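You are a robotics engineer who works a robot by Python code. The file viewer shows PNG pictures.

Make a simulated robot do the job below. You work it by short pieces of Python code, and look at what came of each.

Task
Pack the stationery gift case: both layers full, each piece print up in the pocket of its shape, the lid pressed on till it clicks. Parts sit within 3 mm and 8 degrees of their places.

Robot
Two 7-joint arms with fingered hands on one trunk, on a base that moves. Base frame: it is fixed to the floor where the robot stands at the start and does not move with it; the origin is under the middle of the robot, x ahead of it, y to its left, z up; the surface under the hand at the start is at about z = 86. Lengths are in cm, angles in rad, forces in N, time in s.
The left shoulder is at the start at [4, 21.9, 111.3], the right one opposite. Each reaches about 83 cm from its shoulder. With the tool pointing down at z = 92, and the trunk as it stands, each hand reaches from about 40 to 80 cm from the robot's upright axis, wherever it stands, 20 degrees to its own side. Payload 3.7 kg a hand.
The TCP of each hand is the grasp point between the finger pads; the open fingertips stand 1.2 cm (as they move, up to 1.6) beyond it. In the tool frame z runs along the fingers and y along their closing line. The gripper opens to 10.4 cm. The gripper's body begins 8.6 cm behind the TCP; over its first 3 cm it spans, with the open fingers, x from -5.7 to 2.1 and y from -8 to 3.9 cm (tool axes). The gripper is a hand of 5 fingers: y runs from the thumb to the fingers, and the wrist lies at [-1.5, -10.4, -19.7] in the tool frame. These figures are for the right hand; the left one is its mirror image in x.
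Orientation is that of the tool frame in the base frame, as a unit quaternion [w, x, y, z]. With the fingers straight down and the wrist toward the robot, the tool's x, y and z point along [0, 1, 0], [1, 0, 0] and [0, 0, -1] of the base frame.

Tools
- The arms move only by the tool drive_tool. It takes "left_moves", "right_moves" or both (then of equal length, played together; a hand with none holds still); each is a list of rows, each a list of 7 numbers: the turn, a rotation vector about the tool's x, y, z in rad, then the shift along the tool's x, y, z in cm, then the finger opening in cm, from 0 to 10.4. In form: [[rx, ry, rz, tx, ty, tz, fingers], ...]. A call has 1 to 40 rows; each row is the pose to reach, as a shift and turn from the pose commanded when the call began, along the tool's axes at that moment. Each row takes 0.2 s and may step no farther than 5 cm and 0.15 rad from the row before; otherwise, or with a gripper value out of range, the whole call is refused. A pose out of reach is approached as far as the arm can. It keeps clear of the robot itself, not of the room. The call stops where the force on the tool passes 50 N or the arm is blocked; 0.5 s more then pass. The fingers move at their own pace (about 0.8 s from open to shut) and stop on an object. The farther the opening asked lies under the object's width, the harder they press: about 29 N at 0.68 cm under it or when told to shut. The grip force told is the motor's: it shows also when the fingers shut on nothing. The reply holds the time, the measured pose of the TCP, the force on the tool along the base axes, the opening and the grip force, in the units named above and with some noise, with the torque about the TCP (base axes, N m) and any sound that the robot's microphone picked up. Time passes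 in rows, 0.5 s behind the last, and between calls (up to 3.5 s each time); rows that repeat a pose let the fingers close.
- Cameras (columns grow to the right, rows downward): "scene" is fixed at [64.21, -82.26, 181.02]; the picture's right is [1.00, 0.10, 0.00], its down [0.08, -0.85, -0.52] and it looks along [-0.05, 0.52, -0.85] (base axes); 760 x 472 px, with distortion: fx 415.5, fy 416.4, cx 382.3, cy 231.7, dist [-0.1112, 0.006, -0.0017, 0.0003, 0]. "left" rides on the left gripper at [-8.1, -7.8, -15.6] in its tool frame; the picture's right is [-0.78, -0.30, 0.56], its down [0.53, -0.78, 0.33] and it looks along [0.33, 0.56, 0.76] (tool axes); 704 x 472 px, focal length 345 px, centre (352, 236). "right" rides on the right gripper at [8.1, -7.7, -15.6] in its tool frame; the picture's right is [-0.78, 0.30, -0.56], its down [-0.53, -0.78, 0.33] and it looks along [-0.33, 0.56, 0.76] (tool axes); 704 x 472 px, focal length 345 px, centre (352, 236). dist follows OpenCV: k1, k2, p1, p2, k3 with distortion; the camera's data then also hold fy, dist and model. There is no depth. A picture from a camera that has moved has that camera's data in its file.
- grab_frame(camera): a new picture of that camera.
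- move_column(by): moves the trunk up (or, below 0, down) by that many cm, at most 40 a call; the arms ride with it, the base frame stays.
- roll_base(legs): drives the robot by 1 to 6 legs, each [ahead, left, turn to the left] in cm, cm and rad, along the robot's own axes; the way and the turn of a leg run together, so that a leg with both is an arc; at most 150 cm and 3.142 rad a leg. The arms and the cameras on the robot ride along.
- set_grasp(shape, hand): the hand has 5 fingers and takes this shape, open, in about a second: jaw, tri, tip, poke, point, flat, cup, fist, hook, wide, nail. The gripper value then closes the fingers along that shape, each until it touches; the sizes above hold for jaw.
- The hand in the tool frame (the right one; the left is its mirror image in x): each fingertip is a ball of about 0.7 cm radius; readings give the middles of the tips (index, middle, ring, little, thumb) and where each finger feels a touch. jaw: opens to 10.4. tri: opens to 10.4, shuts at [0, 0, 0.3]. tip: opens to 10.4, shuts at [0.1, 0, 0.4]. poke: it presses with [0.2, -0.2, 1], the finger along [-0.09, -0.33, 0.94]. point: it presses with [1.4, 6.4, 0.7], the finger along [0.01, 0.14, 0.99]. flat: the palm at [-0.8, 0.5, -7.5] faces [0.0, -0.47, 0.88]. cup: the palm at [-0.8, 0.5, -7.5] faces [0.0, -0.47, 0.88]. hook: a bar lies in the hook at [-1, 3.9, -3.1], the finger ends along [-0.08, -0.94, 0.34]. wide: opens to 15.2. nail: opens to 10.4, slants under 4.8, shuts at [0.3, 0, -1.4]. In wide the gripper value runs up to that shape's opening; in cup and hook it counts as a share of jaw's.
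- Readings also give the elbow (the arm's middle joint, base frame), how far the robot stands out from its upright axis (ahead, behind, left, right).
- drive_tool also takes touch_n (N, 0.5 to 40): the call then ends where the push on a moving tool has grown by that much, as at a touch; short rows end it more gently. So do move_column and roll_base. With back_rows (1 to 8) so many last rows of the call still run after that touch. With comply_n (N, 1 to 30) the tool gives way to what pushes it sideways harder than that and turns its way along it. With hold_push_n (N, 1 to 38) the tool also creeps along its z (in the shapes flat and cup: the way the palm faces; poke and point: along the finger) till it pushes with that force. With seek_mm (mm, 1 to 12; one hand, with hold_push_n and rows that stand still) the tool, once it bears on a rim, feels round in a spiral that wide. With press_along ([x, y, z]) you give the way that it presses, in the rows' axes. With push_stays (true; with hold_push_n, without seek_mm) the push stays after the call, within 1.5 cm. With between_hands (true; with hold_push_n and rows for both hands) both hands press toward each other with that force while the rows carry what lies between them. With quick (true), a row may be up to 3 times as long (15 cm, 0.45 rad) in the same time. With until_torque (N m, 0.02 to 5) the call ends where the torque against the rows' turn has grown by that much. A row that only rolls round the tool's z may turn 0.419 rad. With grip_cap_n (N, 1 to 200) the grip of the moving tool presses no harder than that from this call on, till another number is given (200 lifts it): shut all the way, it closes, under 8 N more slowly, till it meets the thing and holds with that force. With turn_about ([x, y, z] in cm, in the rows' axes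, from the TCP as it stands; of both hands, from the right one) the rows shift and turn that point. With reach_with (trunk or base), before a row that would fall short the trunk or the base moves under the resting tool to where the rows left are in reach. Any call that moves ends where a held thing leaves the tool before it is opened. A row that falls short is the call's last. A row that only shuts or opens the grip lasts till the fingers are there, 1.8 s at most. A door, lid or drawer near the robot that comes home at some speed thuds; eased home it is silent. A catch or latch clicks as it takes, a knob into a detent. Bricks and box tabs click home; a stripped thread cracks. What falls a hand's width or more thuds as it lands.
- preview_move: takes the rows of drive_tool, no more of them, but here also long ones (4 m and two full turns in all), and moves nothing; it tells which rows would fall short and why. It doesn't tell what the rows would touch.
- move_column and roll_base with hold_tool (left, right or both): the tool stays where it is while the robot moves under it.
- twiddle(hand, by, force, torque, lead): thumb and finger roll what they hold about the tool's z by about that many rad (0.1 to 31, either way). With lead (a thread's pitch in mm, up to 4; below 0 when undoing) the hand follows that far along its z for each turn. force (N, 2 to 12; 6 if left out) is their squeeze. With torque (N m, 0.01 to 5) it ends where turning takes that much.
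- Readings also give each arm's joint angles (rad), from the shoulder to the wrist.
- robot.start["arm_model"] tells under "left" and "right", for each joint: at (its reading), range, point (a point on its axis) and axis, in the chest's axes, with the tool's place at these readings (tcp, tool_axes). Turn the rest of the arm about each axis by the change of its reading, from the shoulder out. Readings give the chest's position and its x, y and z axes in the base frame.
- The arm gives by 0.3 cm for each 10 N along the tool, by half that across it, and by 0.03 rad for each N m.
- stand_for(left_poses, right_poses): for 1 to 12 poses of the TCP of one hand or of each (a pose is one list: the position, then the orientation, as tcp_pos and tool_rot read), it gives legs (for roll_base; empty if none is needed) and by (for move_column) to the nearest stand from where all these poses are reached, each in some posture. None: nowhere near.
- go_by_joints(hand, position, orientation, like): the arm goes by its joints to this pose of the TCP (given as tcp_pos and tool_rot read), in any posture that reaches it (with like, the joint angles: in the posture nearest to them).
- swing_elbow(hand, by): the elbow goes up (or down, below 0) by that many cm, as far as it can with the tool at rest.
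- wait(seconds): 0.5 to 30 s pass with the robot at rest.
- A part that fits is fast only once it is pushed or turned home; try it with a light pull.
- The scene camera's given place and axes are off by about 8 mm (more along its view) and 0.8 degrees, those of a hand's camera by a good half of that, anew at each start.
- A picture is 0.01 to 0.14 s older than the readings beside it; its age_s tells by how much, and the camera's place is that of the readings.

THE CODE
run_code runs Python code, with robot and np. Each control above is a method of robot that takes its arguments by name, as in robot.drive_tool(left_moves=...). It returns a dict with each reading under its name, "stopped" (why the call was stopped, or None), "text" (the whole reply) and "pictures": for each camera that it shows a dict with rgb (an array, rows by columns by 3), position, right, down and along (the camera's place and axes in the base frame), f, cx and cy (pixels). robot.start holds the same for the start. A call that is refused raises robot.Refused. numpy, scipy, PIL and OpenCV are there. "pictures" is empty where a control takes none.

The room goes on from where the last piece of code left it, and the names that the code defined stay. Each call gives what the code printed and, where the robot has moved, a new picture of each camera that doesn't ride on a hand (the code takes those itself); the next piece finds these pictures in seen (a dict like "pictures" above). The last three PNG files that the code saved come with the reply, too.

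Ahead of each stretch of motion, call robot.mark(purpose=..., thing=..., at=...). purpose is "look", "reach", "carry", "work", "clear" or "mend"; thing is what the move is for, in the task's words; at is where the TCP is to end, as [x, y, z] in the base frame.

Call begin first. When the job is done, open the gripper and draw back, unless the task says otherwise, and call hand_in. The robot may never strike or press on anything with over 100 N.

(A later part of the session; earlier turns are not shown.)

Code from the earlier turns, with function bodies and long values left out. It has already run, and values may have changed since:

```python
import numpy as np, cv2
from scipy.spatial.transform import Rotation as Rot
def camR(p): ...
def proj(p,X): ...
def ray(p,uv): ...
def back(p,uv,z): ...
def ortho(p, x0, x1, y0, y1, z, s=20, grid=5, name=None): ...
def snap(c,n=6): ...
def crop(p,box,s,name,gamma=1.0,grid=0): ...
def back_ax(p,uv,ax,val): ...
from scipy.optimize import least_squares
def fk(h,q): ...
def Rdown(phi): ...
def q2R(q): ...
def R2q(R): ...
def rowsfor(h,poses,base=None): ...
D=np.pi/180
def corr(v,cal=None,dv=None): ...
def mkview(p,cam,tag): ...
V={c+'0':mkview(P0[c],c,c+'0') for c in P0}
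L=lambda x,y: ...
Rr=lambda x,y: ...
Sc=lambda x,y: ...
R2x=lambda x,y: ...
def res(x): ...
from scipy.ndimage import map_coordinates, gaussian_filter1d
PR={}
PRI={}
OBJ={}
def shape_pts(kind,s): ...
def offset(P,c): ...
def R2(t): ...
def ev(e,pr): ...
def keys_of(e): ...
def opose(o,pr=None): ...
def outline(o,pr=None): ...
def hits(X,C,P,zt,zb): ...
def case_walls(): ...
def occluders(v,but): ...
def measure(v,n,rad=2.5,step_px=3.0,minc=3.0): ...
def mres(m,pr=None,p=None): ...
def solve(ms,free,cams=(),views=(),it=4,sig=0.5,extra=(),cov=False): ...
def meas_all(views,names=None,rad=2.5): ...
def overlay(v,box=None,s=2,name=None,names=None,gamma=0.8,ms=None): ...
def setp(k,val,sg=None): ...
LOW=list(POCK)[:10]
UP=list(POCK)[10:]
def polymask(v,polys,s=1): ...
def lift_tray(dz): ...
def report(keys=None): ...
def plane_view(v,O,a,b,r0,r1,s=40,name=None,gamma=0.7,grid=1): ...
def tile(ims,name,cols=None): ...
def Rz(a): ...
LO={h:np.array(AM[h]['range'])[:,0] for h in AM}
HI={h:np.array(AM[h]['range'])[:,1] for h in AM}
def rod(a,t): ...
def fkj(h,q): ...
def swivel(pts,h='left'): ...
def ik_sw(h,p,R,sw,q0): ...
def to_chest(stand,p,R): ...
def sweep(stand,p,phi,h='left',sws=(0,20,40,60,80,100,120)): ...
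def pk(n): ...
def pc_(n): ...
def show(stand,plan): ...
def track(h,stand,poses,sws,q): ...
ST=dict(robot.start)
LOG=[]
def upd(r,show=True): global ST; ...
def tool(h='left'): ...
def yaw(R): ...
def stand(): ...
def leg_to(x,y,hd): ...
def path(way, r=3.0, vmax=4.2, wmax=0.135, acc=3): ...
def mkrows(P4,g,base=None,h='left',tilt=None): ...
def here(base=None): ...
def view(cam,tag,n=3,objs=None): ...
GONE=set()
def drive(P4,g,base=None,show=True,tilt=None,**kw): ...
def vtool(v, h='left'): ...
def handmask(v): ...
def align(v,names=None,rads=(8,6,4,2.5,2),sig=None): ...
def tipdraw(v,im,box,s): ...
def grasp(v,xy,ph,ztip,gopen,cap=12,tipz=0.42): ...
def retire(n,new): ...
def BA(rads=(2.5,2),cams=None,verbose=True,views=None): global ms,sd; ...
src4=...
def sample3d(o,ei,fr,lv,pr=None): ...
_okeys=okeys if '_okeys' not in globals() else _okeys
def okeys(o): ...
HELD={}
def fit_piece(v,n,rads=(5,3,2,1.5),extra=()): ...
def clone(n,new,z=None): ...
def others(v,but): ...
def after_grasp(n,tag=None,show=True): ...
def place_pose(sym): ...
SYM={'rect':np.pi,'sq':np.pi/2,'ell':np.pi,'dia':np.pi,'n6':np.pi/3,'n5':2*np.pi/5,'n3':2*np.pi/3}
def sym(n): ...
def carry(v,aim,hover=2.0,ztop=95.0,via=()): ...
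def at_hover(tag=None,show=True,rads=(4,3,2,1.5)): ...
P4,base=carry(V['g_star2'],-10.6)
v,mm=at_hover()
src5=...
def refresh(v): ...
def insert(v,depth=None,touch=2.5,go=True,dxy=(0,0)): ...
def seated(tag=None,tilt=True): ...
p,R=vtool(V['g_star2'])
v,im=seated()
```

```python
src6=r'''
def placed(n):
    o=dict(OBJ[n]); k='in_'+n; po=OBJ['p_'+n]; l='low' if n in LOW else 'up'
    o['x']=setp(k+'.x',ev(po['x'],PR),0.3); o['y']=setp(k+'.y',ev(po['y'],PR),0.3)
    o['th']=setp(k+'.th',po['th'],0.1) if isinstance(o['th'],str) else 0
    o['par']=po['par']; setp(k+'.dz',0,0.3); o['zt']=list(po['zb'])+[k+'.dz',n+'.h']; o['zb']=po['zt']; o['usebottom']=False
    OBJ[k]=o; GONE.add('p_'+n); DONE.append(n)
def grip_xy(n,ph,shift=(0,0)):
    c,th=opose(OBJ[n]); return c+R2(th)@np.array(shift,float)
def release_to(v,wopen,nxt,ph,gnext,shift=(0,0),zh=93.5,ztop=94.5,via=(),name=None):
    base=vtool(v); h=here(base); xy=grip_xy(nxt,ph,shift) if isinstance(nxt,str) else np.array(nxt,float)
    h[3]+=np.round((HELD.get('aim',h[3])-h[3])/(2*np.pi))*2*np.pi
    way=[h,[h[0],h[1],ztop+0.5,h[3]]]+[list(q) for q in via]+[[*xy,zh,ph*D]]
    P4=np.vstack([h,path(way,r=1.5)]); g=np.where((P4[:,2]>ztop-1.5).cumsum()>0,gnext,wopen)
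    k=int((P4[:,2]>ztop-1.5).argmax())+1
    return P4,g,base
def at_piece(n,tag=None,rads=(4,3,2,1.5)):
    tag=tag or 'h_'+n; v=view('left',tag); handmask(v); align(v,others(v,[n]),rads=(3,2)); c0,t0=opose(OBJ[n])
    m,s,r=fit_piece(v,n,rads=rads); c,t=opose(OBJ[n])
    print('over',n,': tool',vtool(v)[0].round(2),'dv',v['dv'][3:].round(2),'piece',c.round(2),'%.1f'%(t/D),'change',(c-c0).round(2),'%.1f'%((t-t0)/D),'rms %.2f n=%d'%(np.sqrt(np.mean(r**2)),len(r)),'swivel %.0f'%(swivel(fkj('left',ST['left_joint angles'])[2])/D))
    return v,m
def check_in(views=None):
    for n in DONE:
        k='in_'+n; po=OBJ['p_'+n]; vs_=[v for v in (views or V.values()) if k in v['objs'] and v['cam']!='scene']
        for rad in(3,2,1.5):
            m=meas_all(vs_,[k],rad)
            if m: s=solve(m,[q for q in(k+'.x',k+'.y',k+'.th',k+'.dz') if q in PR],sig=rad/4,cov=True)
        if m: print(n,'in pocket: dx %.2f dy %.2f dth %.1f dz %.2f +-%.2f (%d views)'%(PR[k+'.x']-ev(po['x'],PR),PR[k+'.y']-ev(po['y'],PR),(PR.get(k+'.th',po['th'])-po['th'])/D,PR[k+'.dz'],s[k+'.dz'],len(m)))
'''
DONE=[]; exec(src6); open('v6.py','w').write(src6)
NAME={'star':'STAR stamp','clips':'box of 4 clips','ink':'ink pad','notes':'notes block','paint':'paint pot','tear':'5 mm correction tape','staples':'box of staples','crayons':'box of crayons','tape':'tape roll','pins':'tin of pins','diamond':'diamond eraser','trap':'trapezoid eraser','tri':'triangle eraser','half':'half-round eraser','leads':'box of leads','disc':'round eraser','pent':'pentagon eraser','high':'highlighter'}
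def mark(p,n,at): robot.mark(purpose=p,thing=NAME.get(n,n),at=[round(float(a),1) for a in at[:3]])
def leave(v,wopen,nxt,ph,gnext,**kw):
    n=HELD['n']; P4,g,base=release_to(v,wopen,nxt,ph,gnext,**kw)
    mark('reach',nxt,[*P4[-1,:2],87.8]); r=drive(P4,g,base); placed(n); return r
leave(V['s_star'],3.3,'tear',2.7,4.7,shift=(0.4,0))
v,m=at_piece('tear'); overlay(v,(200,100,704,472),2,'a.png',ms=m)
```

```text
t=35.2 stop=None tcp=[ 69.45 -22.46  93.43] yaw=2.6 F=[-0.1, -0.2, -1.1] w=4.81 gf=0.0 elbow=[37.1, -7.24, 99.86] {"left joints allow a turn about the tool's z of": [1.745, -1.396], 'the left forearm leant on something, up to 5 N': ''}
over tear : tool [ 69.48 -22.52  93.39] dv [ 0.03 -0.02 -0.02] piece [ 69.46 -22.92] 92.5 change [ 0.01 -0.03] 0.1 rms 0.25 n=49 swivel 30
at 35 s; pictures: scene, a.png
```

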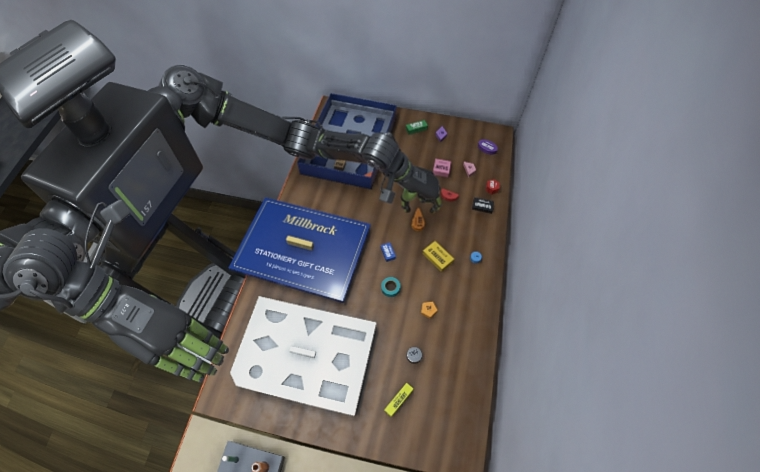

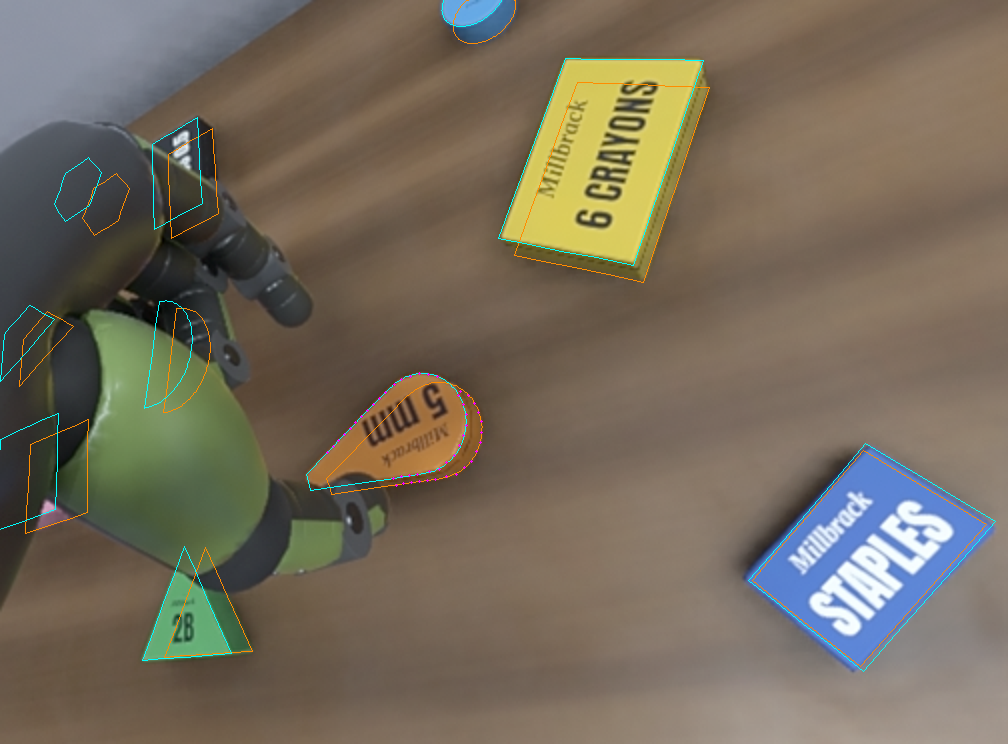

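```python
vs=view('scene','scene3',6); del V['scene3']
a=crop(vs,(285,85,410,200),5,None,0.7); b=crop(V['scene1'],(285,85,410,200),5,None,0.7)
df=np.abs(vs['rgb'].astype(int)-V['scene1']['rgb'].astype(int)).clip(0,60).astype(np.uint8)*4
tile([b,a,crop(df,(285,85,410,200),5,None)],'a.png')
def armpath(P4,sw,st=None,q=None):
    st=st or stand(); q=np.array(ST['left_joint angles']) if q is None else q; out=[]
    for r in P4:
        q,e=ik_sw('left',*to_chest(st,r[:3],Rdown(r[3])),sw*D,q); pts=fkj('left',q)[2]@Rz(st[2]).T+[st[0],st[1],st[3]]; out.append((q,e,pts))
    return out
def clear_case(pts):
    # distance of the arm's middle line from the case box, the lid and the table top; and from the left wall
    X=np.vstack([a+(b-a)*np.linspace(0,1,12)[:,None] for a,b in((pts[1],pts[3]),(pts[3],pts[5]))]); d=[]
    for c,th,hx,hy,zt in((np.array([PR['case.x'],PR['case.y']]),PR['case.th'],11,15,91.7),(np.array([40,-33.3]),-11.4*D,15.2,11.2,89.5),(np.array([60,-31.]),-7.7*D,32.5,52,86.3)):
        l=(X[:,:2]-c)@R2(th); d.append(np.linalg.norm(np.c_[np.maximum(np.abs(l)-[hx,hy],0),np.maximum(X[:,2]-zt,0)],axis=1).min())
    return min(d),((np.array([33.,28.5])-X[:,:2])@np.array([np.sin(7.7*D),np.cos(7.7*D)])).min()
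def armcheck(P4,sws=(45,60,75),st=None):
    for sw in sws:
        o=armpath(P4,sw,st); cl=np.array([clear_case(k[2]) for k in o]); mg=np.array([np.minimum(k[0]-LO['left'],HI['left']-k[0]) for k in o])
        print('  sw',sw,'clear %.1f wall %.1f'%tuple(cl.min(0)),'ikerr %.2f'%max(k[1] for k in o),'margin %.2f (j%d)'%(mg.min(),mg.min(0).argmin()+1),'j2max %.2f'%max(k[0][1] for k in o))
Pp=path([[45.6,-5.1,88.5,-0.13],[45.6,-5.1,95,-0.13],[69.5,-22.5,93.5,0.05]],r=1.5)
armcheck(Pp,(30,45,60,75))
armcheck(np.array([[69.5,-22.5,87.6,0.05]]),(30,45,60,75))
for sw in (30,60,70): print(armpath([here()],sw)[0][2][3].round(1))
```

```text
sw 30 clear 5.4 wall 24.4 ikerr 0.00 margin 0.13 (j4) j2max 0.60
  sw 45 clear 8.6 wall 19.0 ikerr 0.00 margin 0.13 (j4) j2max 0.82
  sw 60 clear 13.0 wall 14.7 ikerr 0.00 margin 0.13 (j4) j2max 1.05
  sw 75 clear 17.4 wall 11.8 ikerr 0.00 margin 0.13 (j4) j2max 1.28
  sw 30 clear 5.9 wall 35.2 ikerr 0.00 margin 0.58 (j6) j2max 0.34
  sw 45 clear 8.7 wall 31.7 ikerr 0.00 margin 0.63 (j6) j2max 0.48
  sw 60 clear 12.2 wall 28.9 ikerr 0.00 margin 0.70 (j6) j2max 0.59
  sw 75 clear 16.0 wall 27.3 ikerr 0.00 margin 0.80 (j6) j2max 0.67
[36.9 -7.3 99.8]
[ 39.   -1.  106.5]
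[ 39.6   0.3 109.3]
at 35 s; pictures: a.png
```

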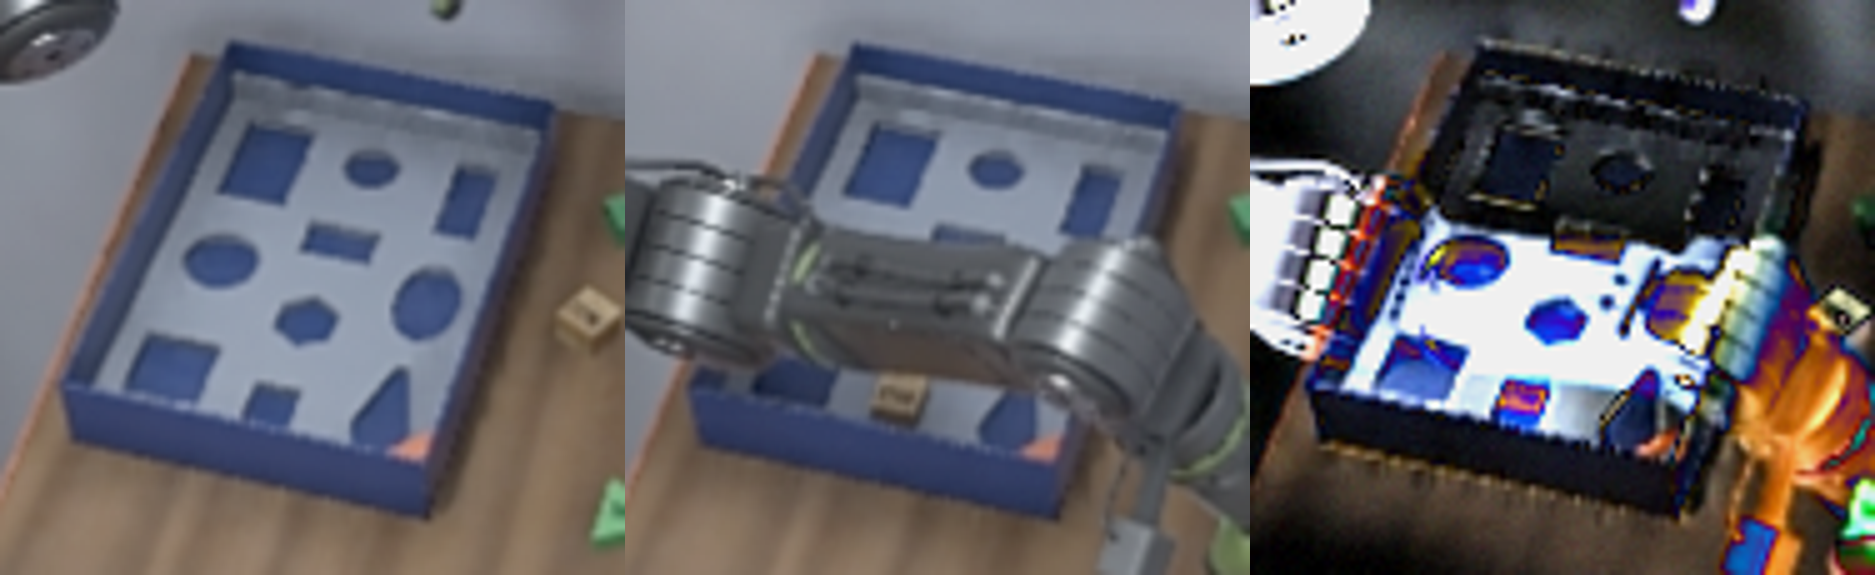

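```python
EPOCH={'n':0}
def new_epoch(par,keep=()):
    EPOCH['n']+=1; k='@%d'%EPOCH['n']; old=tuple(setp(f'{par}{k}.{a}',PR[f'{par}.{a}'],2) for a in('x','y','th')); ren={}
    for n,o in list(OBJ.items()):
        if n==par: q=dict(o); q['x'],q['y'],q['th']=old
        elif o.get('par',('',))[0]==par+'.x': q=dict(o); q['par']=old
        else: continue
        OBJ[n+k]=q; GONE.add(n+k); ren[n]=n+k
    for t,v in V.items():
        if t not in keep:
            v['objs']=[ren.get(n,n) for n in v['objs']]
            if 'skip' in v: v['skip']=[ren.get(n,n) for n in v['skip']]
def occluders(v,but):
    out=[]
    for n in v['objs']:
        o=OBJ[n]
        if n==but or o.get('hole') or n.split('@')[0] in('case','tray','lid'): continue
        P,zt,zb=outline(o); out.append((offset(P,0.12),zt+0.08,zb))
    if but.split('@')[0]!='case': out+=[(offset(P,0.1),zt+0.1,zb) for P,zt,zb in case_walls()]
    return out
def others(v,but): return [k for k in v['objs'] if k not in but and k.split('@')[0] not in('case','lid')]
new_epoch('case',keep=('h_tear',))
robot.mark(purpose='mend',thing='elbow clear of the case',at=[69.5,-22.5,93.4])
upd(robot.swing_elbow(hand='left',by=9))
print(swivel(fkj('left',ST['left_joint angles'])[2])/D)
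v,m=at_piece('tear','h_tear2')
mark('reach','tear',[*grip_xy('tear',0,(0.4,0)),87.5])
grasp(v,grip_xy('tear',0,(0.4,0)),PR['tear.th']-np.pi/2,0.85,4.7,cap=5,tipz=0.38)
after_grasp('tear').save('a.png')
```

```text
t=36.7 stop=None tcp=[ 69.57 -22.51  93.4 ] yaw=2.6 F=[-0.3, 1.0, -0.2] w=4.81 gf=0.2 elbow=[39.43, 0.06, 108.6] 
66.15118992815579
over tear : tool [ 69.43 -22.43  93.37] dv [ 0.05  0.03 -0.01] piece [ 69.47 -22.91] 92.7 change [0.01 0.  ] 0.2 rms 0.20 n=49 swivel 66
t=39.3 stop=None tcp=[ 69.39 -22.65  87.44] yaw=2.6 F=[-0.1, 0.4, 0.1] w=3.07 gf=3.5 elbow=[39.03, -0.26, 106.21] {'left_mean force': [-0.12, 0.03, -0.07], 'left_touch': [[-0.15, 1.87, 0.38], None, None, None, [-0.24, -1.56, 0.26]], "left joints allow a turn about the tool's z of": [1.571, -1.396]}
aim [ 6.945e+01 -2.251e+01  8.752e+01  5.000e-02] tips [-0.07, 2.28, 0.42] [0.0, -2.19, 0.2]
grasp: tool [ 69.34 -22.57  87.49] moved [-0.02 -0.01] turned -1.3 rel [-0.35  0.1   1.2 ] dth 88.8 rms 0.22 n=23
at 39 s; pictures: scene, a.png
```

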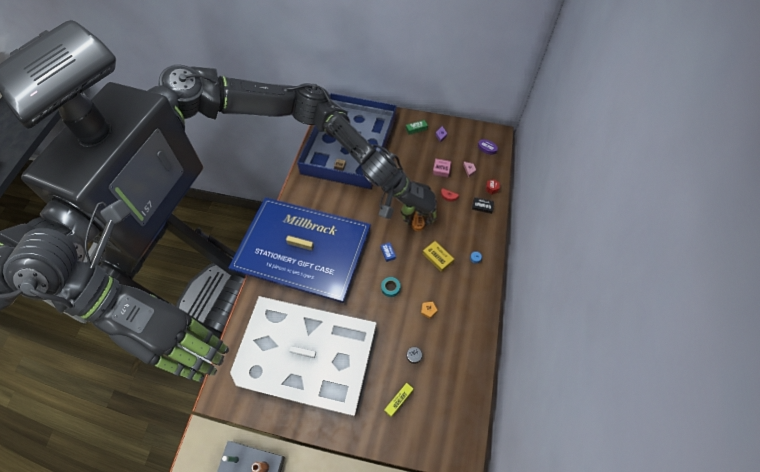

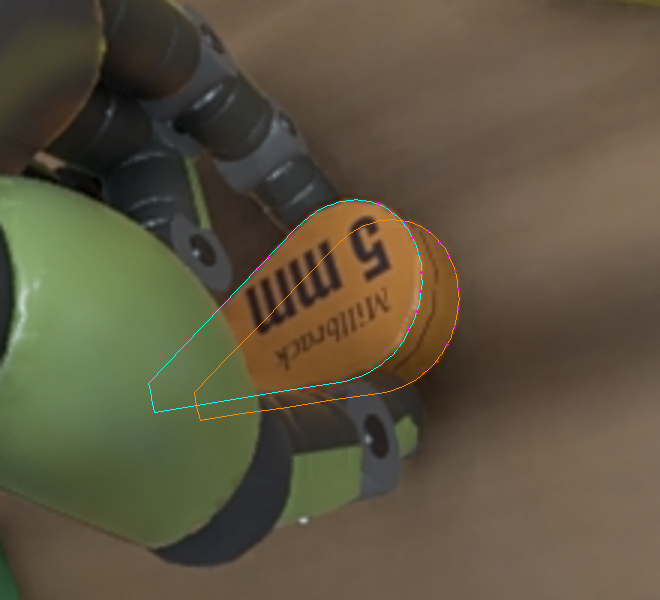

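```python
_handmask=handmask
def handmask(v):
    _handmask(v); p,R=vtool(v); c=corr(v); ft=np.array(v['st']['left_fingertips']); m=np.zeros_like(v['mask'])
    hsv=cv2.cvtColor(v['rgb'],cv2.COLOR_RGB2HSV); g=((hsv[...,0]>33)&(hsv[...,0]<58)&(hsv[...,1]>50)&(hsv[...,2]>35)).astype(np.uint8)
    g&=v['mask']; g=cv2.morphologyEx(g,cv2.MORPH_OPEN,np.ones((3,3),np.uint8)); k,lab=cv2.connectedComponents(g)
    if lab[300,275]>0:
        ys,xs=np.nonzero(lab==lab[300,275]); cv2.fillPoly(m,[cv2.convexHull(np.c_[xs,ys].astype(np.int32))],1); m=cv2.dilate(m,np.ones((7,7),np.uint8))
    cv2.fillPoly(m,[np.round(np.array([(0,570),(440,310),(530,310),(570,400),(560,470),(520,520),(600,600),(600,760),(450,720),(280,944),(0,944)])/2).astype(np.int32)],1)
    for t in np.linspace(0,0.5,12):
        X=p+R@(ft[4]+(np.array([0,-3.3,-8.5])-ft[4])*t); u=proj(c,X); d=(X-c['position'])@c['along']
        cv2.circle(m,(int(u[0]+.5),int(u[1]+.5)),int(345*(0.66+0.5*t)/d*1.05+2.5),1,-1)
    v['mask_o']=m
src=open('fit.py').read(); i=src.index('def measure'); j=src.index('def mres'); ms_src=src[i:j]
ms_src=ms_src.replace("ok&=v['mask'][ui[:,1],ui[:,0]]==0","ok&=v['mask_o' if (n.endswith('_o') and 'mask_o' in v) else 'mask'][ui[:,1],ui[:,0]]==0").replace("step_px=3.0","step_px=2.5").replace("(wid<-3.5)","(wid<-3.0)").replace("o.get('maxn',14)","o.get('maxn',20)")
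exec(ms_src); open('meas.py','w').write(ms_src)
del V['g_tear']
im=after_grasp('tear'); v=V['g_tear']; u=proj(corr(v),vtool(v)[0]); box=tuple(int(a) for a in(u[0]-110,u[1]-100,u[0]+110,u[1]+100))
tile([im,crop(v['rgb']//(1+v['mask_o'][...,None]),box,3,None,0.8)],'a.png')
P4,base=carry(v,-10.6,hover=4.6); armcheck(P4,(55,66,80)); print(P4[-4:].round(1))
```

```text
grasp: tool [ 69.34 -22.58  87.49] moved [-0.02 -0.01] turned -1.0 rel [-0.35  0.1   1.2 ] dth 89.0 rms 0.21 n=36
  sw 55 clear 11.3 wall 16.5 ikerr 0.00 margin 0.35 (j4) j2max 0.99
  sw 66 clear 14.2 wall 14.0 ikerr 0.00 margin 0.35 (j4) j2max 1.15
  sw 80 clear 17.4 wall 11.9 ikerr 0.00 margin 0.35 (j4) j2max 1.35
[[56.  -9.7 94.6 -0.1]
 [53.9 -7.7 94.8 -0.2]
 [52.7 -6.5 93.9 -0.2]
 [52.1 -6.  93.2 -0.2]]
at 39 s; pictures: a.png
```

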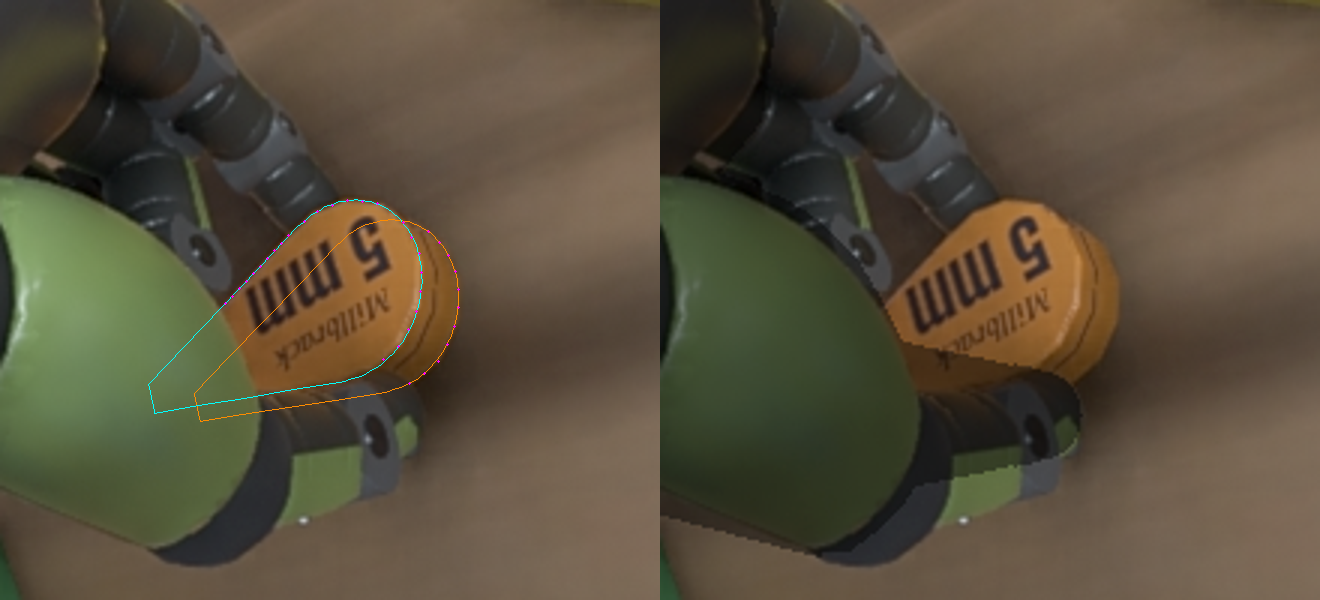

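```python
def carry(v,aim,hover=2.0,ztop=95.0,via=(),lead=0.0,r=2.0):
    n=HELD['n']; HELD['aim']=aim*D; xy,ph,dz=place_pose(sym(n)); base=vtool(v); h=here(base); zr=outline(OBJ['p_'+n])[1]
    h[3]+=np.round((HELD.get('yaw0',h[3])-h[3])/(2*np.pi))*2*np.pi; HELD.pop('yaw0',None)
    zh=zr+hover+dz; zt=max(ztop,zh)
    way=[h,[h[0],h[1],min(zt,h[2]+6),h[3]]]+[list(q) for q in via]; rr=[r]*(len(way)-1)
    if zt-zh>0.5:
        d=np.array(h[:2])-xy; d*=min(lead/np.linalg.norm(d),1); way+=[[*(xy+d),zt,ph]]; rr+=[r]
    way+=[[*xy,zh,ph]]
    W=np.array(way); P4=path2(W,rr); return P4,base
def path2(way,rr,vmax=4.2,wmax=0.135,acc=3):
    # as path(), but a corner is rounded only a little along a vertical leg
    W=np.array(way,float); k=vmax/wmax; W[:,3]*=k; pts=[W[0]]
    for i in range(1,len(W)-1):
        a,b,c=W[i-1],W[i],W[i+1]; la,lc=np.linalg.norm(a-b),np.linalg.norm(c-b)
        ra=rr[i-1]*(1 if np.linalg.norm((a-b)[:2])<2.5 else 2); rc=rr[i-1]*(1 if np.linalg.norm((c-b)[:2])<2.5 else 2)
        p0=b+(a-b)*min(ra/max(la,1e-6),.5); p2=b+(c-b)*min(rc/max(lc,1e-6),.5)
        for t in np.linspace(0,1,12): pts.append((1-t)**2*p0+2*t*(1-t)*b+t*t*p2)
    pts.append(W[-1]); pts=np.array(pts); d=np.diff(pts,axis=0)
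    s=np.r_[0,np.cumsum(np.maximum(np.linalg.norm(d[:,:3]*[1,1,1.6],axis=1),np.abs(d[:,3]))+1e-9)]; n=1
    while True:
        i=np.arange(n); v=np.minimum(1,np.minimum((i+1)/(acc+.5),(n-i)/(acc+1.)))
        if v.sum()*vmax>=s[-1]: break
        n+=1
    u=np.cumsum(v)/v.sum()*s[-1]; out=np.stack([np.interp(u,s,pts[:,j]) for j in range(4)],1); out[:,3]/=k
    return out
def refit_parent(v,par,rads=(6,4,3,2,1.5)):
    g=v['tag']+'_o'; mine=[n for n in v['objs'] if OBJ[n].get('par',('',))[0]==par+'.x']; b=[PR[f'{par}.{a}'] for a in('x','y','th')]
    v['dv']=np.zeros(6)
    for rad in rads:
        m=meas_all([v],mine,rad)+meas_all([v],[n for n in others(v,[g]) if n not in mine],2.5); solve(m,[f'{par}.{a}' for a in('x','y','th')],views=[v],sig=rad/4)
    print(par,'moved',(np.array([PR[f'{par}.{a}'] for a in('x','y','th')])-b)/[1,1,D],'dv',v['dv'].round(3))
P4,base=carry(v,-10.6,hover=2.4); print(P4[-6:].round(1))
mark('carry','tear',[*P4[-1,:2],88.3]); drive(P4,0,base)
v,mm=at_hover(); refit_parent(v,'case'); refresh(v); print(HELD); overlay(v,None,2,'a.png',ms=meas_all([v],None,1.5))
```

```text
[[ 58.8 -12.4  94.4  -0.1]
 [ 55.9  -9.6  94.7  -0.1]
 [ 53.   -6.8  94.5  -0.2]
 [ 52.1  -6.   92.9  -0.2]
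 [ 52.1  -6.   91.6  -0.2]
 [ 52.1  -6.   91.   -0.2]]
t=42.9 stop=None tcp=[52.3  -5.91 90.91] yaw=-9.3 F=[0.4, -0.5, -1.1] w=2.98 gf=5.1 elbow=[22.6, 18.25, 116.66] {'left_touch': [[-0.19, 1.66, 0.36], None, None, None, [-0.25, -1.57, 0.32]], "left joints allow a turn about the tool's z of": [3.665, -2.094]}
hover: tool [52.28 -5.87 90.96] dv [-0.1   0.06 -0.01] slip [-0.   -0.01 -0.  ] 1.4 deg rms 0.64 n=35
   with tilt [ 1.6 -2.4 -0. ] +-1.1 rms 0.26 shift [-0.01 -0.05]
   pocket edge n=10 mean 0.30 rms 0.73
case moved [ 0.11366708 -0.16142024  0.53964628] dv [-0.002 -0.001 -0.    -0.034  0.033 -0.023]
{'n': 'tear', 'rel': array([-0.35161044,  0.10019649,  1.19890041]), 'dth': np.float64(1.5530528869368583), 'aim': -0.18500490071139894, 'rel_h': array([-0.34158266,  0.08846628,  1.19883734]), 'dth_h': np.float64(1.5821585381815853)}
at 43 s; pictures: scene, a.png
```

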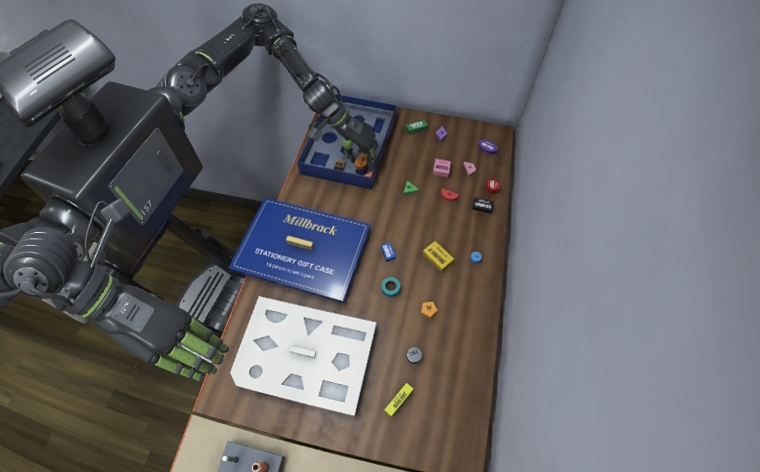

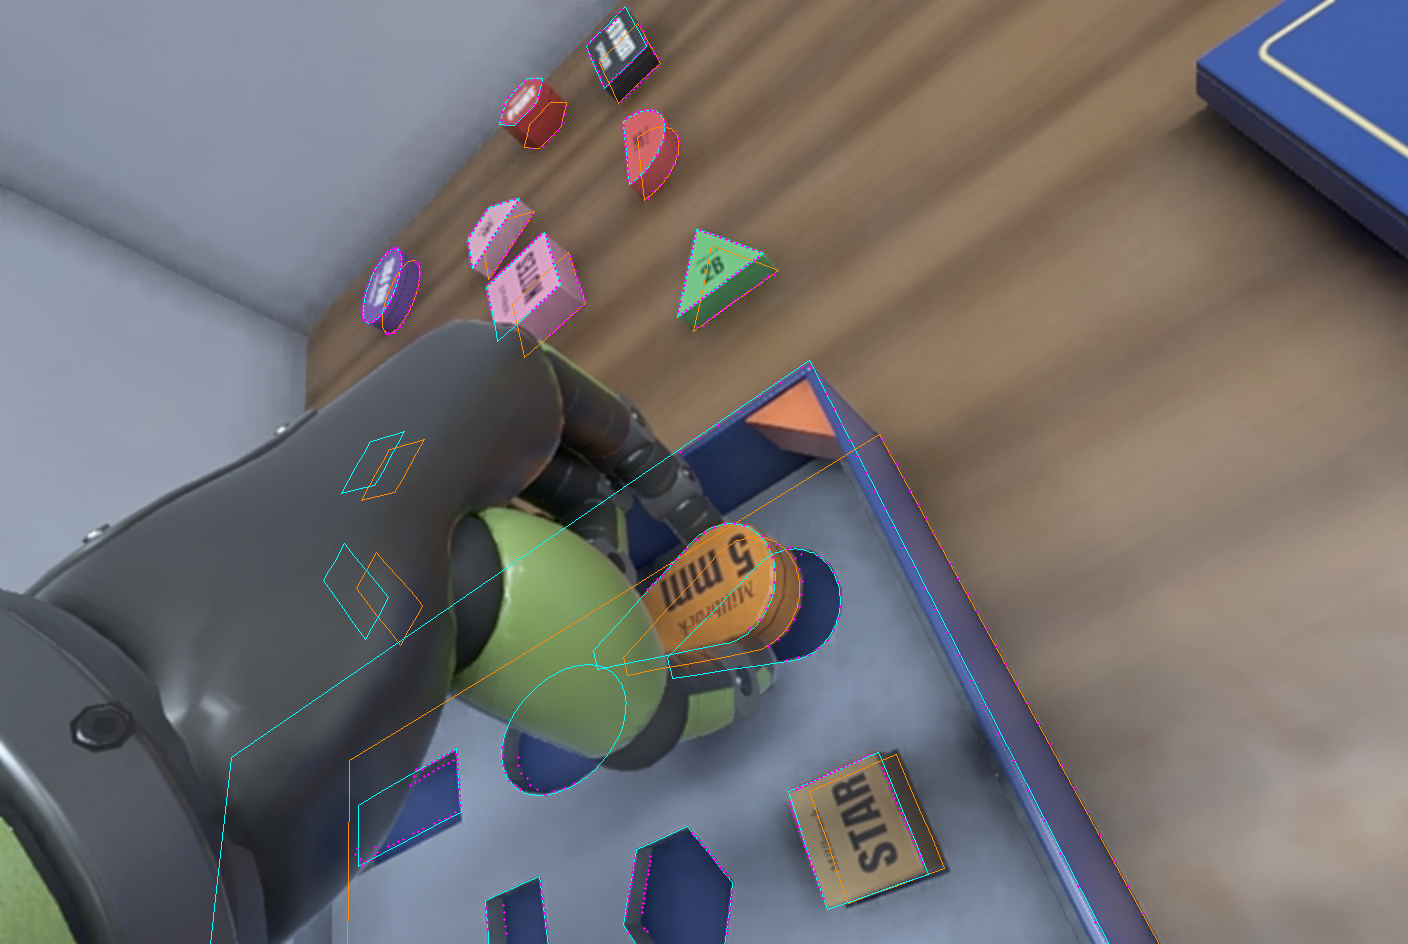

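```python
src7=r'''
from scipy.ndimage import gaussian_filter
def hp(v):
    if 'hp' not in v:
        g=np.log(v['rgb'].astype(np.float32).mean(2)+8); v['hp']=gaussian_filter(g,0.7)
    return v['hp']
def top_pts(o,L):
    c,th=opose(o); zt,zb=ev(o['zt'],PR),ev(o['zb'],PR); X=np.c_[L@R2(th).T+c,np.full(len(L),zt)]
    if 'tilt' in o:
        cc=np.r_[c,zb+o['pivot']]; X=(X-cc)@Rot.from_rotvec([PR[o['tilt'][0]],PR[o['tilt'][1]],0]).as_matrix().T+cc
    return X
def jointfit(v,g,vref,gref,sig_roll=0.015,sig_pitch=0.1,sig_z=0.03,verbose=True):
    # pose of the held piece from its edges and its print; tilt is free about the pinch line
    o=OBJ[g]; orf=OBJ[gref]; P=offset(shape_pts(o['kind'],[ev(k,PR) for k in o['s']]),-0.18)
    xs=np.arange(-5,5,0.06); L=np.stack(np.meshgrid(xs,xs),-1).reshape(-1,2); e=np.roll(P,-1,0)-P; nn=np.stack([e[:,1],-e[:,0]],1); L=L[((L@nn.T)-(nn*P).sum(1)).max(1)<0]
    pr,pv=corr(vref),corr(v); ur=proj(pr,top_pts(orf,L)); uv=proj(pv,top_pts(o,L))
    mk=lambda w,u:cv2.dilate(w['mask_o'],np.ones((3,3),np.uint8))[np.clip(u[:,1].astype(int),0,471),np.clip(u[:,0].astype(int),0,703)]==0
    ok=mk(vref,ur)&mk(v,uv); L=L[ok]; ur=ur[ok]
    smp=lambda w,u:map_coordinates(hp(w),[u[:,1],u[:,0]],order=1)
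    a=smp(vref,ur); B=np.c_[np.ones(len(L)),L,L**2,L[:,0]*L[:,1],a]; Bq=np.linalg.qr(B)[0]
    ks=[g+'.x',g+'.y',g+'.z',g+'.rx',g+'.ry']+([g+'.th'] if g+'.th' in PR else []); p,R=vtool(v); z0=(p+R@HELD['rel'])[2]; use=g+'.th' in PR
    for rad in(2.5,1.5):
        m=measure(v,g,rad)
        def f(x):
            for k,q in zip(ks,x): PR[k]=q
            r=[mres(m,None,pv)*np.sqrt(m['w'])/0.3]
            if use: b=smp(v,proj(pv,top_pts(o,L))); r.append((b-Bq@(Bq.T@b))/0.12)
            w=R.T@[x[3],x[4],0]; r.append([w[0]/sig_roll,w[1]/sig_pitch,(x[2]-z0)/sig_z]); return np.concatenate(r)
        s=least_squares(f,[PR[k] for k in ks],loss='soft_l1',diff_step=None,x_scale=[.1,.1,.1,.02,.02,.02][:len(ks)]); f(s.x)
    c,th=opose(o); rel=R.T@(np.r_[c,PR[g+'.z']]-p); w=R.T@[PR[g+'.rx'],PR[g+'.ry'],0]; r=mres(m)
    sdv=np.sqrt(np.diag(np.linalg.inv(s.jac.T@s.jac)))
    if verbose: print('   joint: slip',(rel-HELD['rel']).round(2),'yaw %.1f'%((th-yaw(R)-HELD['dth'])/D*use),'tilt',(w[:2]/D).round(1),'edge rms %.2f'%np.sqrt(np.mean(r**2)),'sd deg',(sdv[3:]/D).round(1))
    return rel,th-yaw(R),w
'''
exec(src7); open('v7.py','w').write(src7)
v=V['c_tear']
res_=jointfit(v,'c_tear_o',V['g_tear'],'g_tear_o')
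u=proj(corr(v),vtool(v)[0]); box=tuple(int(a) for a in(u[0]-60,u[1]-55,u[0]+60,u[1]+55))
x=V['g_tear']['rgb'].astype(float); y=v['rgb'].astype(float); mix=np.stack([x.mean(2),y.mean(2),y.mean(2)],-1).clip(0,255).astype(np.uint8)
tile([crop(V['g_tear'],box,4,None,0.7),crop(v,box,4,None,0.7),crop(mix,box,4,None,0.7)],'a.png')
check_in()
```

```text
joint: slip [0.03 0.06 0.12] yaw -0.5 tilt [ 0.7 -1. ] edge rms 0.57 sd deg [0. 0. 0.]
star in pocket: dx 0.02 dy 0.09 dth 1.8 dz -0.11 +-0.07 (1 views)
at 43 s; pictures: a.png
```

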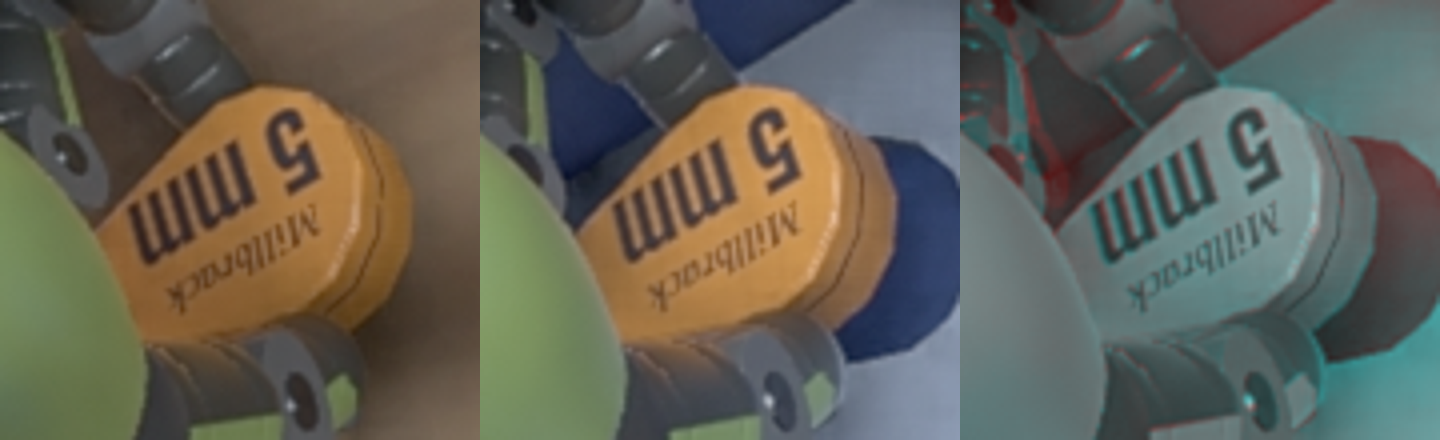

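```python
s7=open('v7.py').read()
s7=s7.replace("(b-Bq@(Bq.T@b))/0.12)","(b-Bq@(Bq.T@b))/0.35)").replace("r.append([w[0]/sig_roll,w[1]/sig_pitch,(x[2]-z0)/sig_z]); return np.concatenate(r)","r=np.concatenate(r); r=np.sign(r)*np.sqrt(2*(np.sqrt(1+r*r)-1)+1e-12); return np.r_[r,w[0]/sig_roll,w[1]/sig_pitch,(x[2]-z0)/sig_z]").replace("loss='soft_l1',diff_step=None,","").replace("sig_roll=0.015,sig_pitch=0.1,sig_z=0.03","sig_roll=0.006,sig_pitch=0.1,sig_z=0.012")
exec(s7); open('v7.py','w').write(s7)
def settle(v,gtag=None):
    n=HELD['n']; gtag=gtag or 'g_'+n
    rel,dth,w=jointfit(v,v['tag']+'_o',V[gtag],gtag+'_o'); HELD['rel_h'],HELD['dth_h'],HELD['tilt']=rel,dth,w
settle(v)
insert(v)
v,im=seated(); im.save('a.png')
```

```text
joint: slip [-0.04 -0.01 -0.  ] yaw -0.9 tilt [ 0.7 -2.1] edge rms 0.36 sd deg [0.1 0.1 0.1]
insert: corr [ 0.09 -0.12] 1.2 deg depth 0.12 aim [52.35 -6.05 88.49]
t=44.9 stop=stopped in row 7 (left hand): the force on the tool changed by as much as was asked; the commanded pose now lies on the row's line, as far along as the tool got tcp=[52.4  -6.19 88.79] yaw=-8.4 F=[0.1, 1.6, 0.3] w=2.84 gf=4.6 elbow=[22.75, 17.92, 115.73] {'left_touch': [[-0.28, 1.66, 0.42], None, None, None, [-0.19, -1.69, 0.34]], "left joints allow a turn about the tool's z of": [3.665, -2.094], 'stopped in row 7 (left hand)': "the force on the tool changed by as much as was asked; the commanded pose now lies on the row's line, as far along as the tool got"}
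seated: tool [52.28 -6.1  88.71] depth -0.11 off pocket [-0.15 -0.04] 1.5 deg slip [-0.08  0.02] rms 0.25 n=24
at 45 s; pictures: scene, a.png
```

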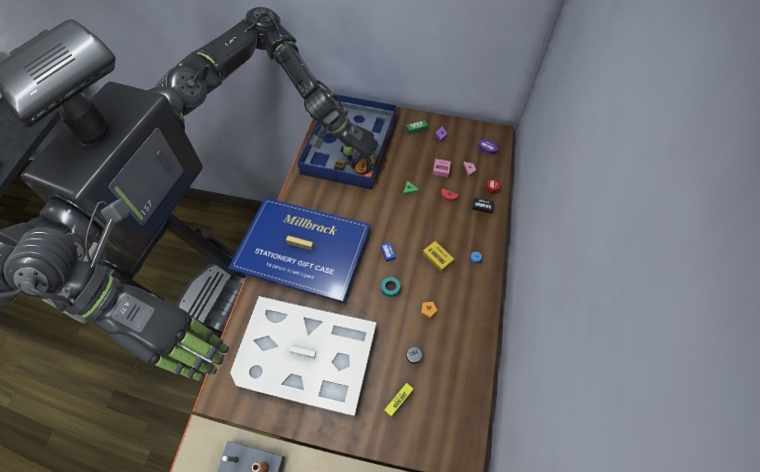

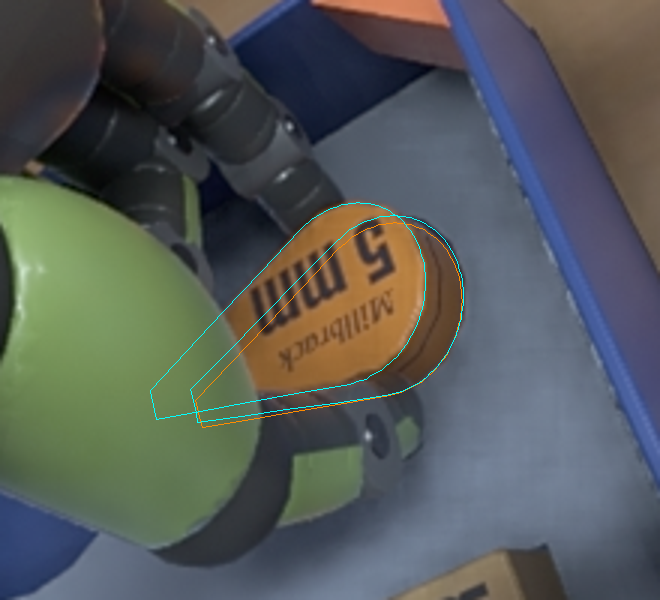

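```python
v=V['s_tear']; 
def remeasure(v,gtag=None):
    n=HELD['n']; g=v['tag']+'_o'; v['objs'].append(g); OBJ[g]['usebottom']=False; settle(v,gtag); v['objs'].remove(g)
    c,th=opose(OBJ[g]); cp,tp=opose(OBJ['p_'+n]); sy=sym(n); print('   off pocket',(c-cp).round(2),'%.1f deg'%(((th-tp+sy/2)%sy-sy/2)/D*(g+'.th' in PR)),'depth %.2f'%(outline(OBJ['p_'+n])[1]-PR[g+'.z']))
HELD['rel']=vtool(V['g_tear'])[1].T@(np.r_[opose(OBJ['g_tear_o'])[0],PR['zT']]-vtool(V['g_tear'])[0]); HELD['dth']=PR['g_tear_o.th']-yaw(vtool(V['g_tear'])[1])
remeasure(v); print(v['dv'], ST['left_fingertips'])
u=proj(corr(v),vtool(v)[0]); box=tuple(int(a) for a in(u[0]-60,u[1]-55,u[0]+60,u[1]+55))
tile([crop(V['c_tear'],box,6,None,0.6),crop(v,box,6,None,0.6)],'a.png')
```

```text
joint: slip [-0.06 -0.09  0.  ] yaw -0.7 tilt [ 0.4 -0.9] edge rms 0.27 sd deg [0.1 0.1 0.1]
   off pocket [-0.15 -0.07] -0.1 deg depth -0.10
[-0.00091114 -0.00093574 -0.00010269 -0.03155394  0.07059675 -0.04268403] [[-0.15, 2.21, 0.43], [0.86, -0.17, -5.73], [2.48, -0.57, -6.37], [3.56, -0.55, -6.96], [0.0, -2.19, 0.24]]
at 45 s; pictures: a.png
```

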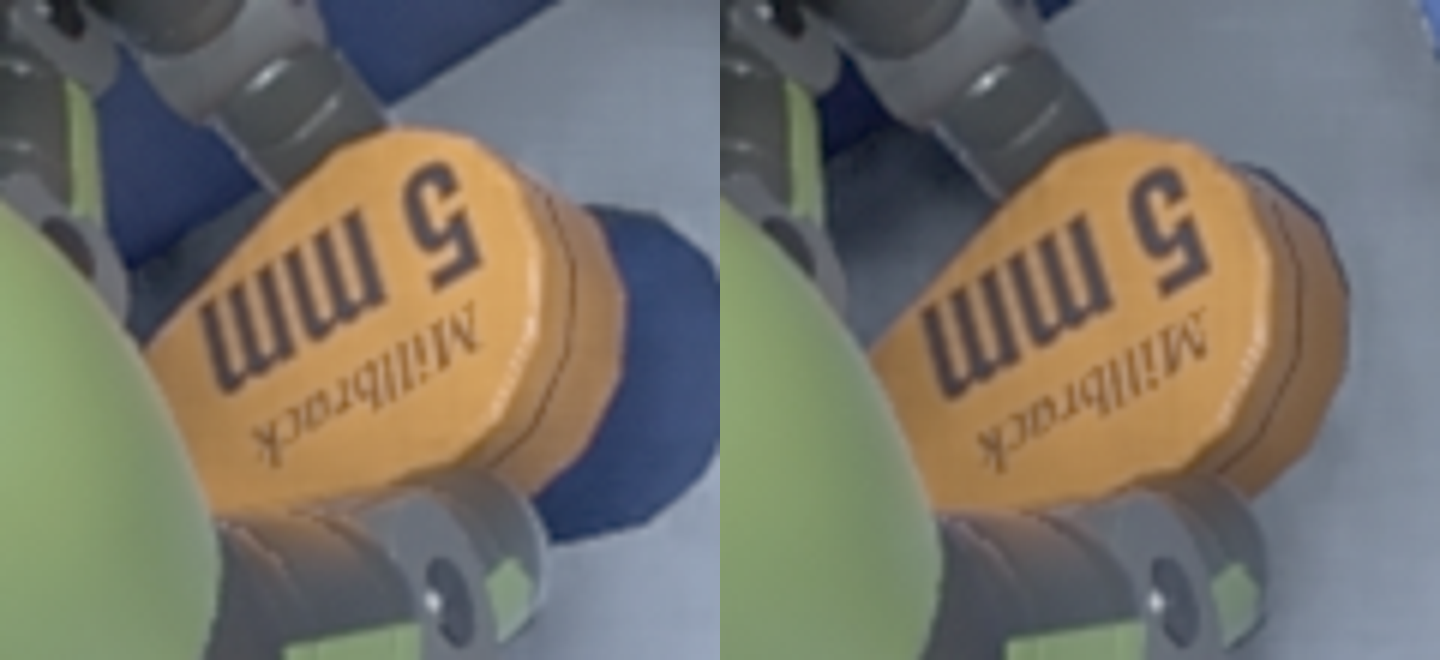

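```python
def nudge(v,lift=0.12,depth=None,touch=3.0):
    n=HELD['n']; HELD['rel'],HELD['dth']=HELD['rel_h'],HELD['dth_h']
    base=vtool(v); h=here(base); HELD['aim']=h[3]; xy,ph,dz=place_pose(sym(n)); _,zr,zf=outline(OBJ['p_'+n])
    tipz=max(ST['left_fingertips'][0][2],ST['left_fingertips'][4][2])+0.57
    depth=depth or min(zr-zf-0.05,dz-tipz); z1=zr-depth+dz; za=max(h[2],zr+dz+0.05)+lift
    A=[[(h[0]+xy[0])/2,(h[1]+xy[1])/2,za,(h[3]+ph)/2],[*xy,za,ph]]; k=int(np.ceil((za-z1)/0.2)); A+=[[*xy,z,ph] for z in np.linspace(za,z1,k+1)[1:]]
    print('nudge',(xy-h[:2]).round(2),'%.1f deg'%((ph-h[3])/D),'depth %.2f'%depth,'aim',np.round(A[-1][:3],2)); drive(np.array(A),0,base,touch_n=touch)
nudge(v)
v,im=seated('s_tear2'); remeasure(v); im.save('a.png')
```

```text
nudge [0.15 0.07] 0.1 deg depth 0.20 aim [52.43 -6.03 88.41]
t=46.3 stop=stopped in row 4 (left hand): the force on the tool changed by as much as was asked; the commanded pose now lies on the row's line, as far along as the tool got tcp=[52.55 -6.08 88.9 ] yaw=-8.4 F=[-1.8, -0.5, 0.0] w=2.87 gf=5.4 elbow=[23.12, 17.95, 115.51] {'left_touch': [[-0.22, 1.72, 0.39], None, None, None, [-0.16, -1.79, 0.3]], "left joints allow a turn about the tool's z of": [3.665, -2.094], 'stopped in row 4 (left hand)': "the force on the tool changed by as much as was asked; the commanded pose now lies on the row's line, as far along as the tool got"}
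seated: tool [52.48 -6.02 88.84] depth -0.22 off pocket [0.04 0.06] 2.3 deg slip [-0.02  0.04] rms 0.25 n=24
   joint: slip [-0.02 -0.03  0.  ] yaw -0.1 tilt [ 0.4 -1.9] edge rms 0.24 sd deg [0.1 0.1 0.1]
   off pocket [0.03 0.01] -0.3 deg depth -0.22
at 46 s; pictures: scene, a.png
```

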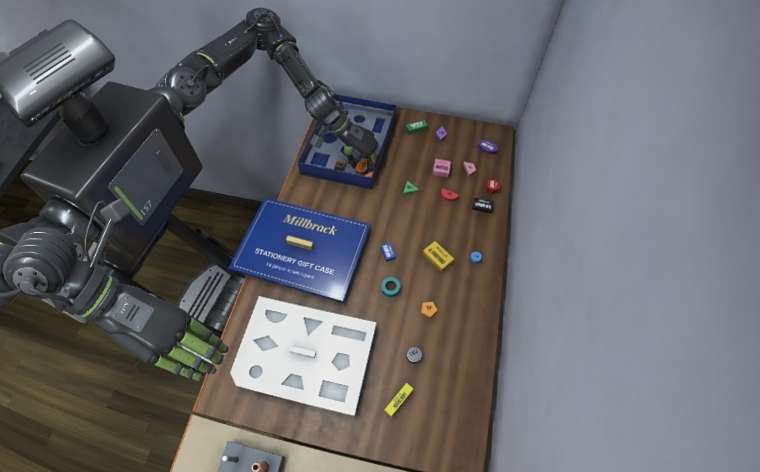

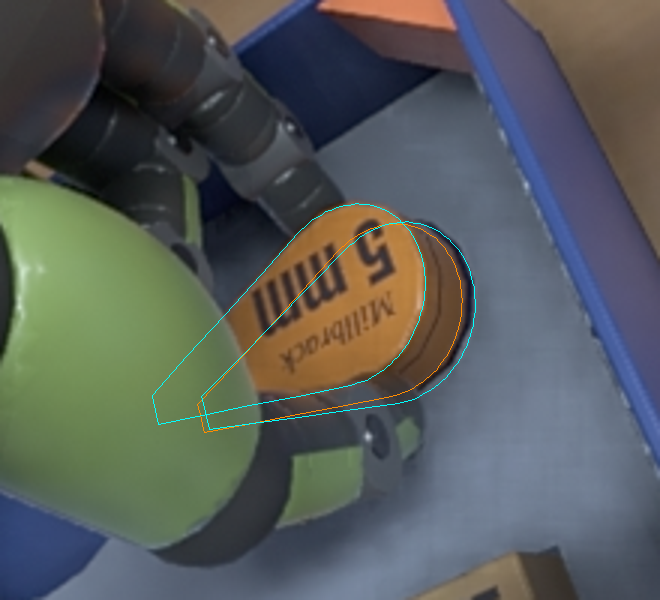

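```python
vs=view('scene','tmp',8); del V['tmp']
p,R=vtool(V['s_tear2'])
a=plane_view(vs,p,R[:,1],R[:,2],(-7,8),(-11,3),44,None,0.6)
b=plane_view(V['s_tear2'],p+R[:,0]*-0.3,R[:,1],R[:,2],(-7,8),(-11,3),44,None,0.6)
tile([a,b],'a.png')
l=R2(-PR['case.th'])@(p[:2]-[PR['case.x'],PR['case.y']]); print(l,PR['case.s0']/2,PR['zT']+PR['case.h']-p[2],ST['left_fingertips'],ST['left_torque'])
print([ (l_['left_ft_force'],l_['left_torque']) for l_ in LOG[-4:]])
```

```text
[ 6.51324008 -9.5126431 ] 10.697868815986029 2.8001795426882126 [[-0.15, 2.13, 0.33], [0.86, -0.17, -5.73], [2.48, -0.57, -6.37], [3.56, -0.55, -6.96], [0.0, -2.19, 0.24]] [-0.02, -0.07, -0.02]
[([-0.1, 0.4, 0.1], [0.0, 0.01, 0.0]), ([0.4, -0.5, -1.1], [0.04, -0.02, -0.03]), ([0.1, 1.6, 0.3], [0.02, -0.01, 0.04]), ([-1.8, -0.5, 0.0], [-0.02, -0.07, -0.02])]
at 46 s; pictures: a.png
```

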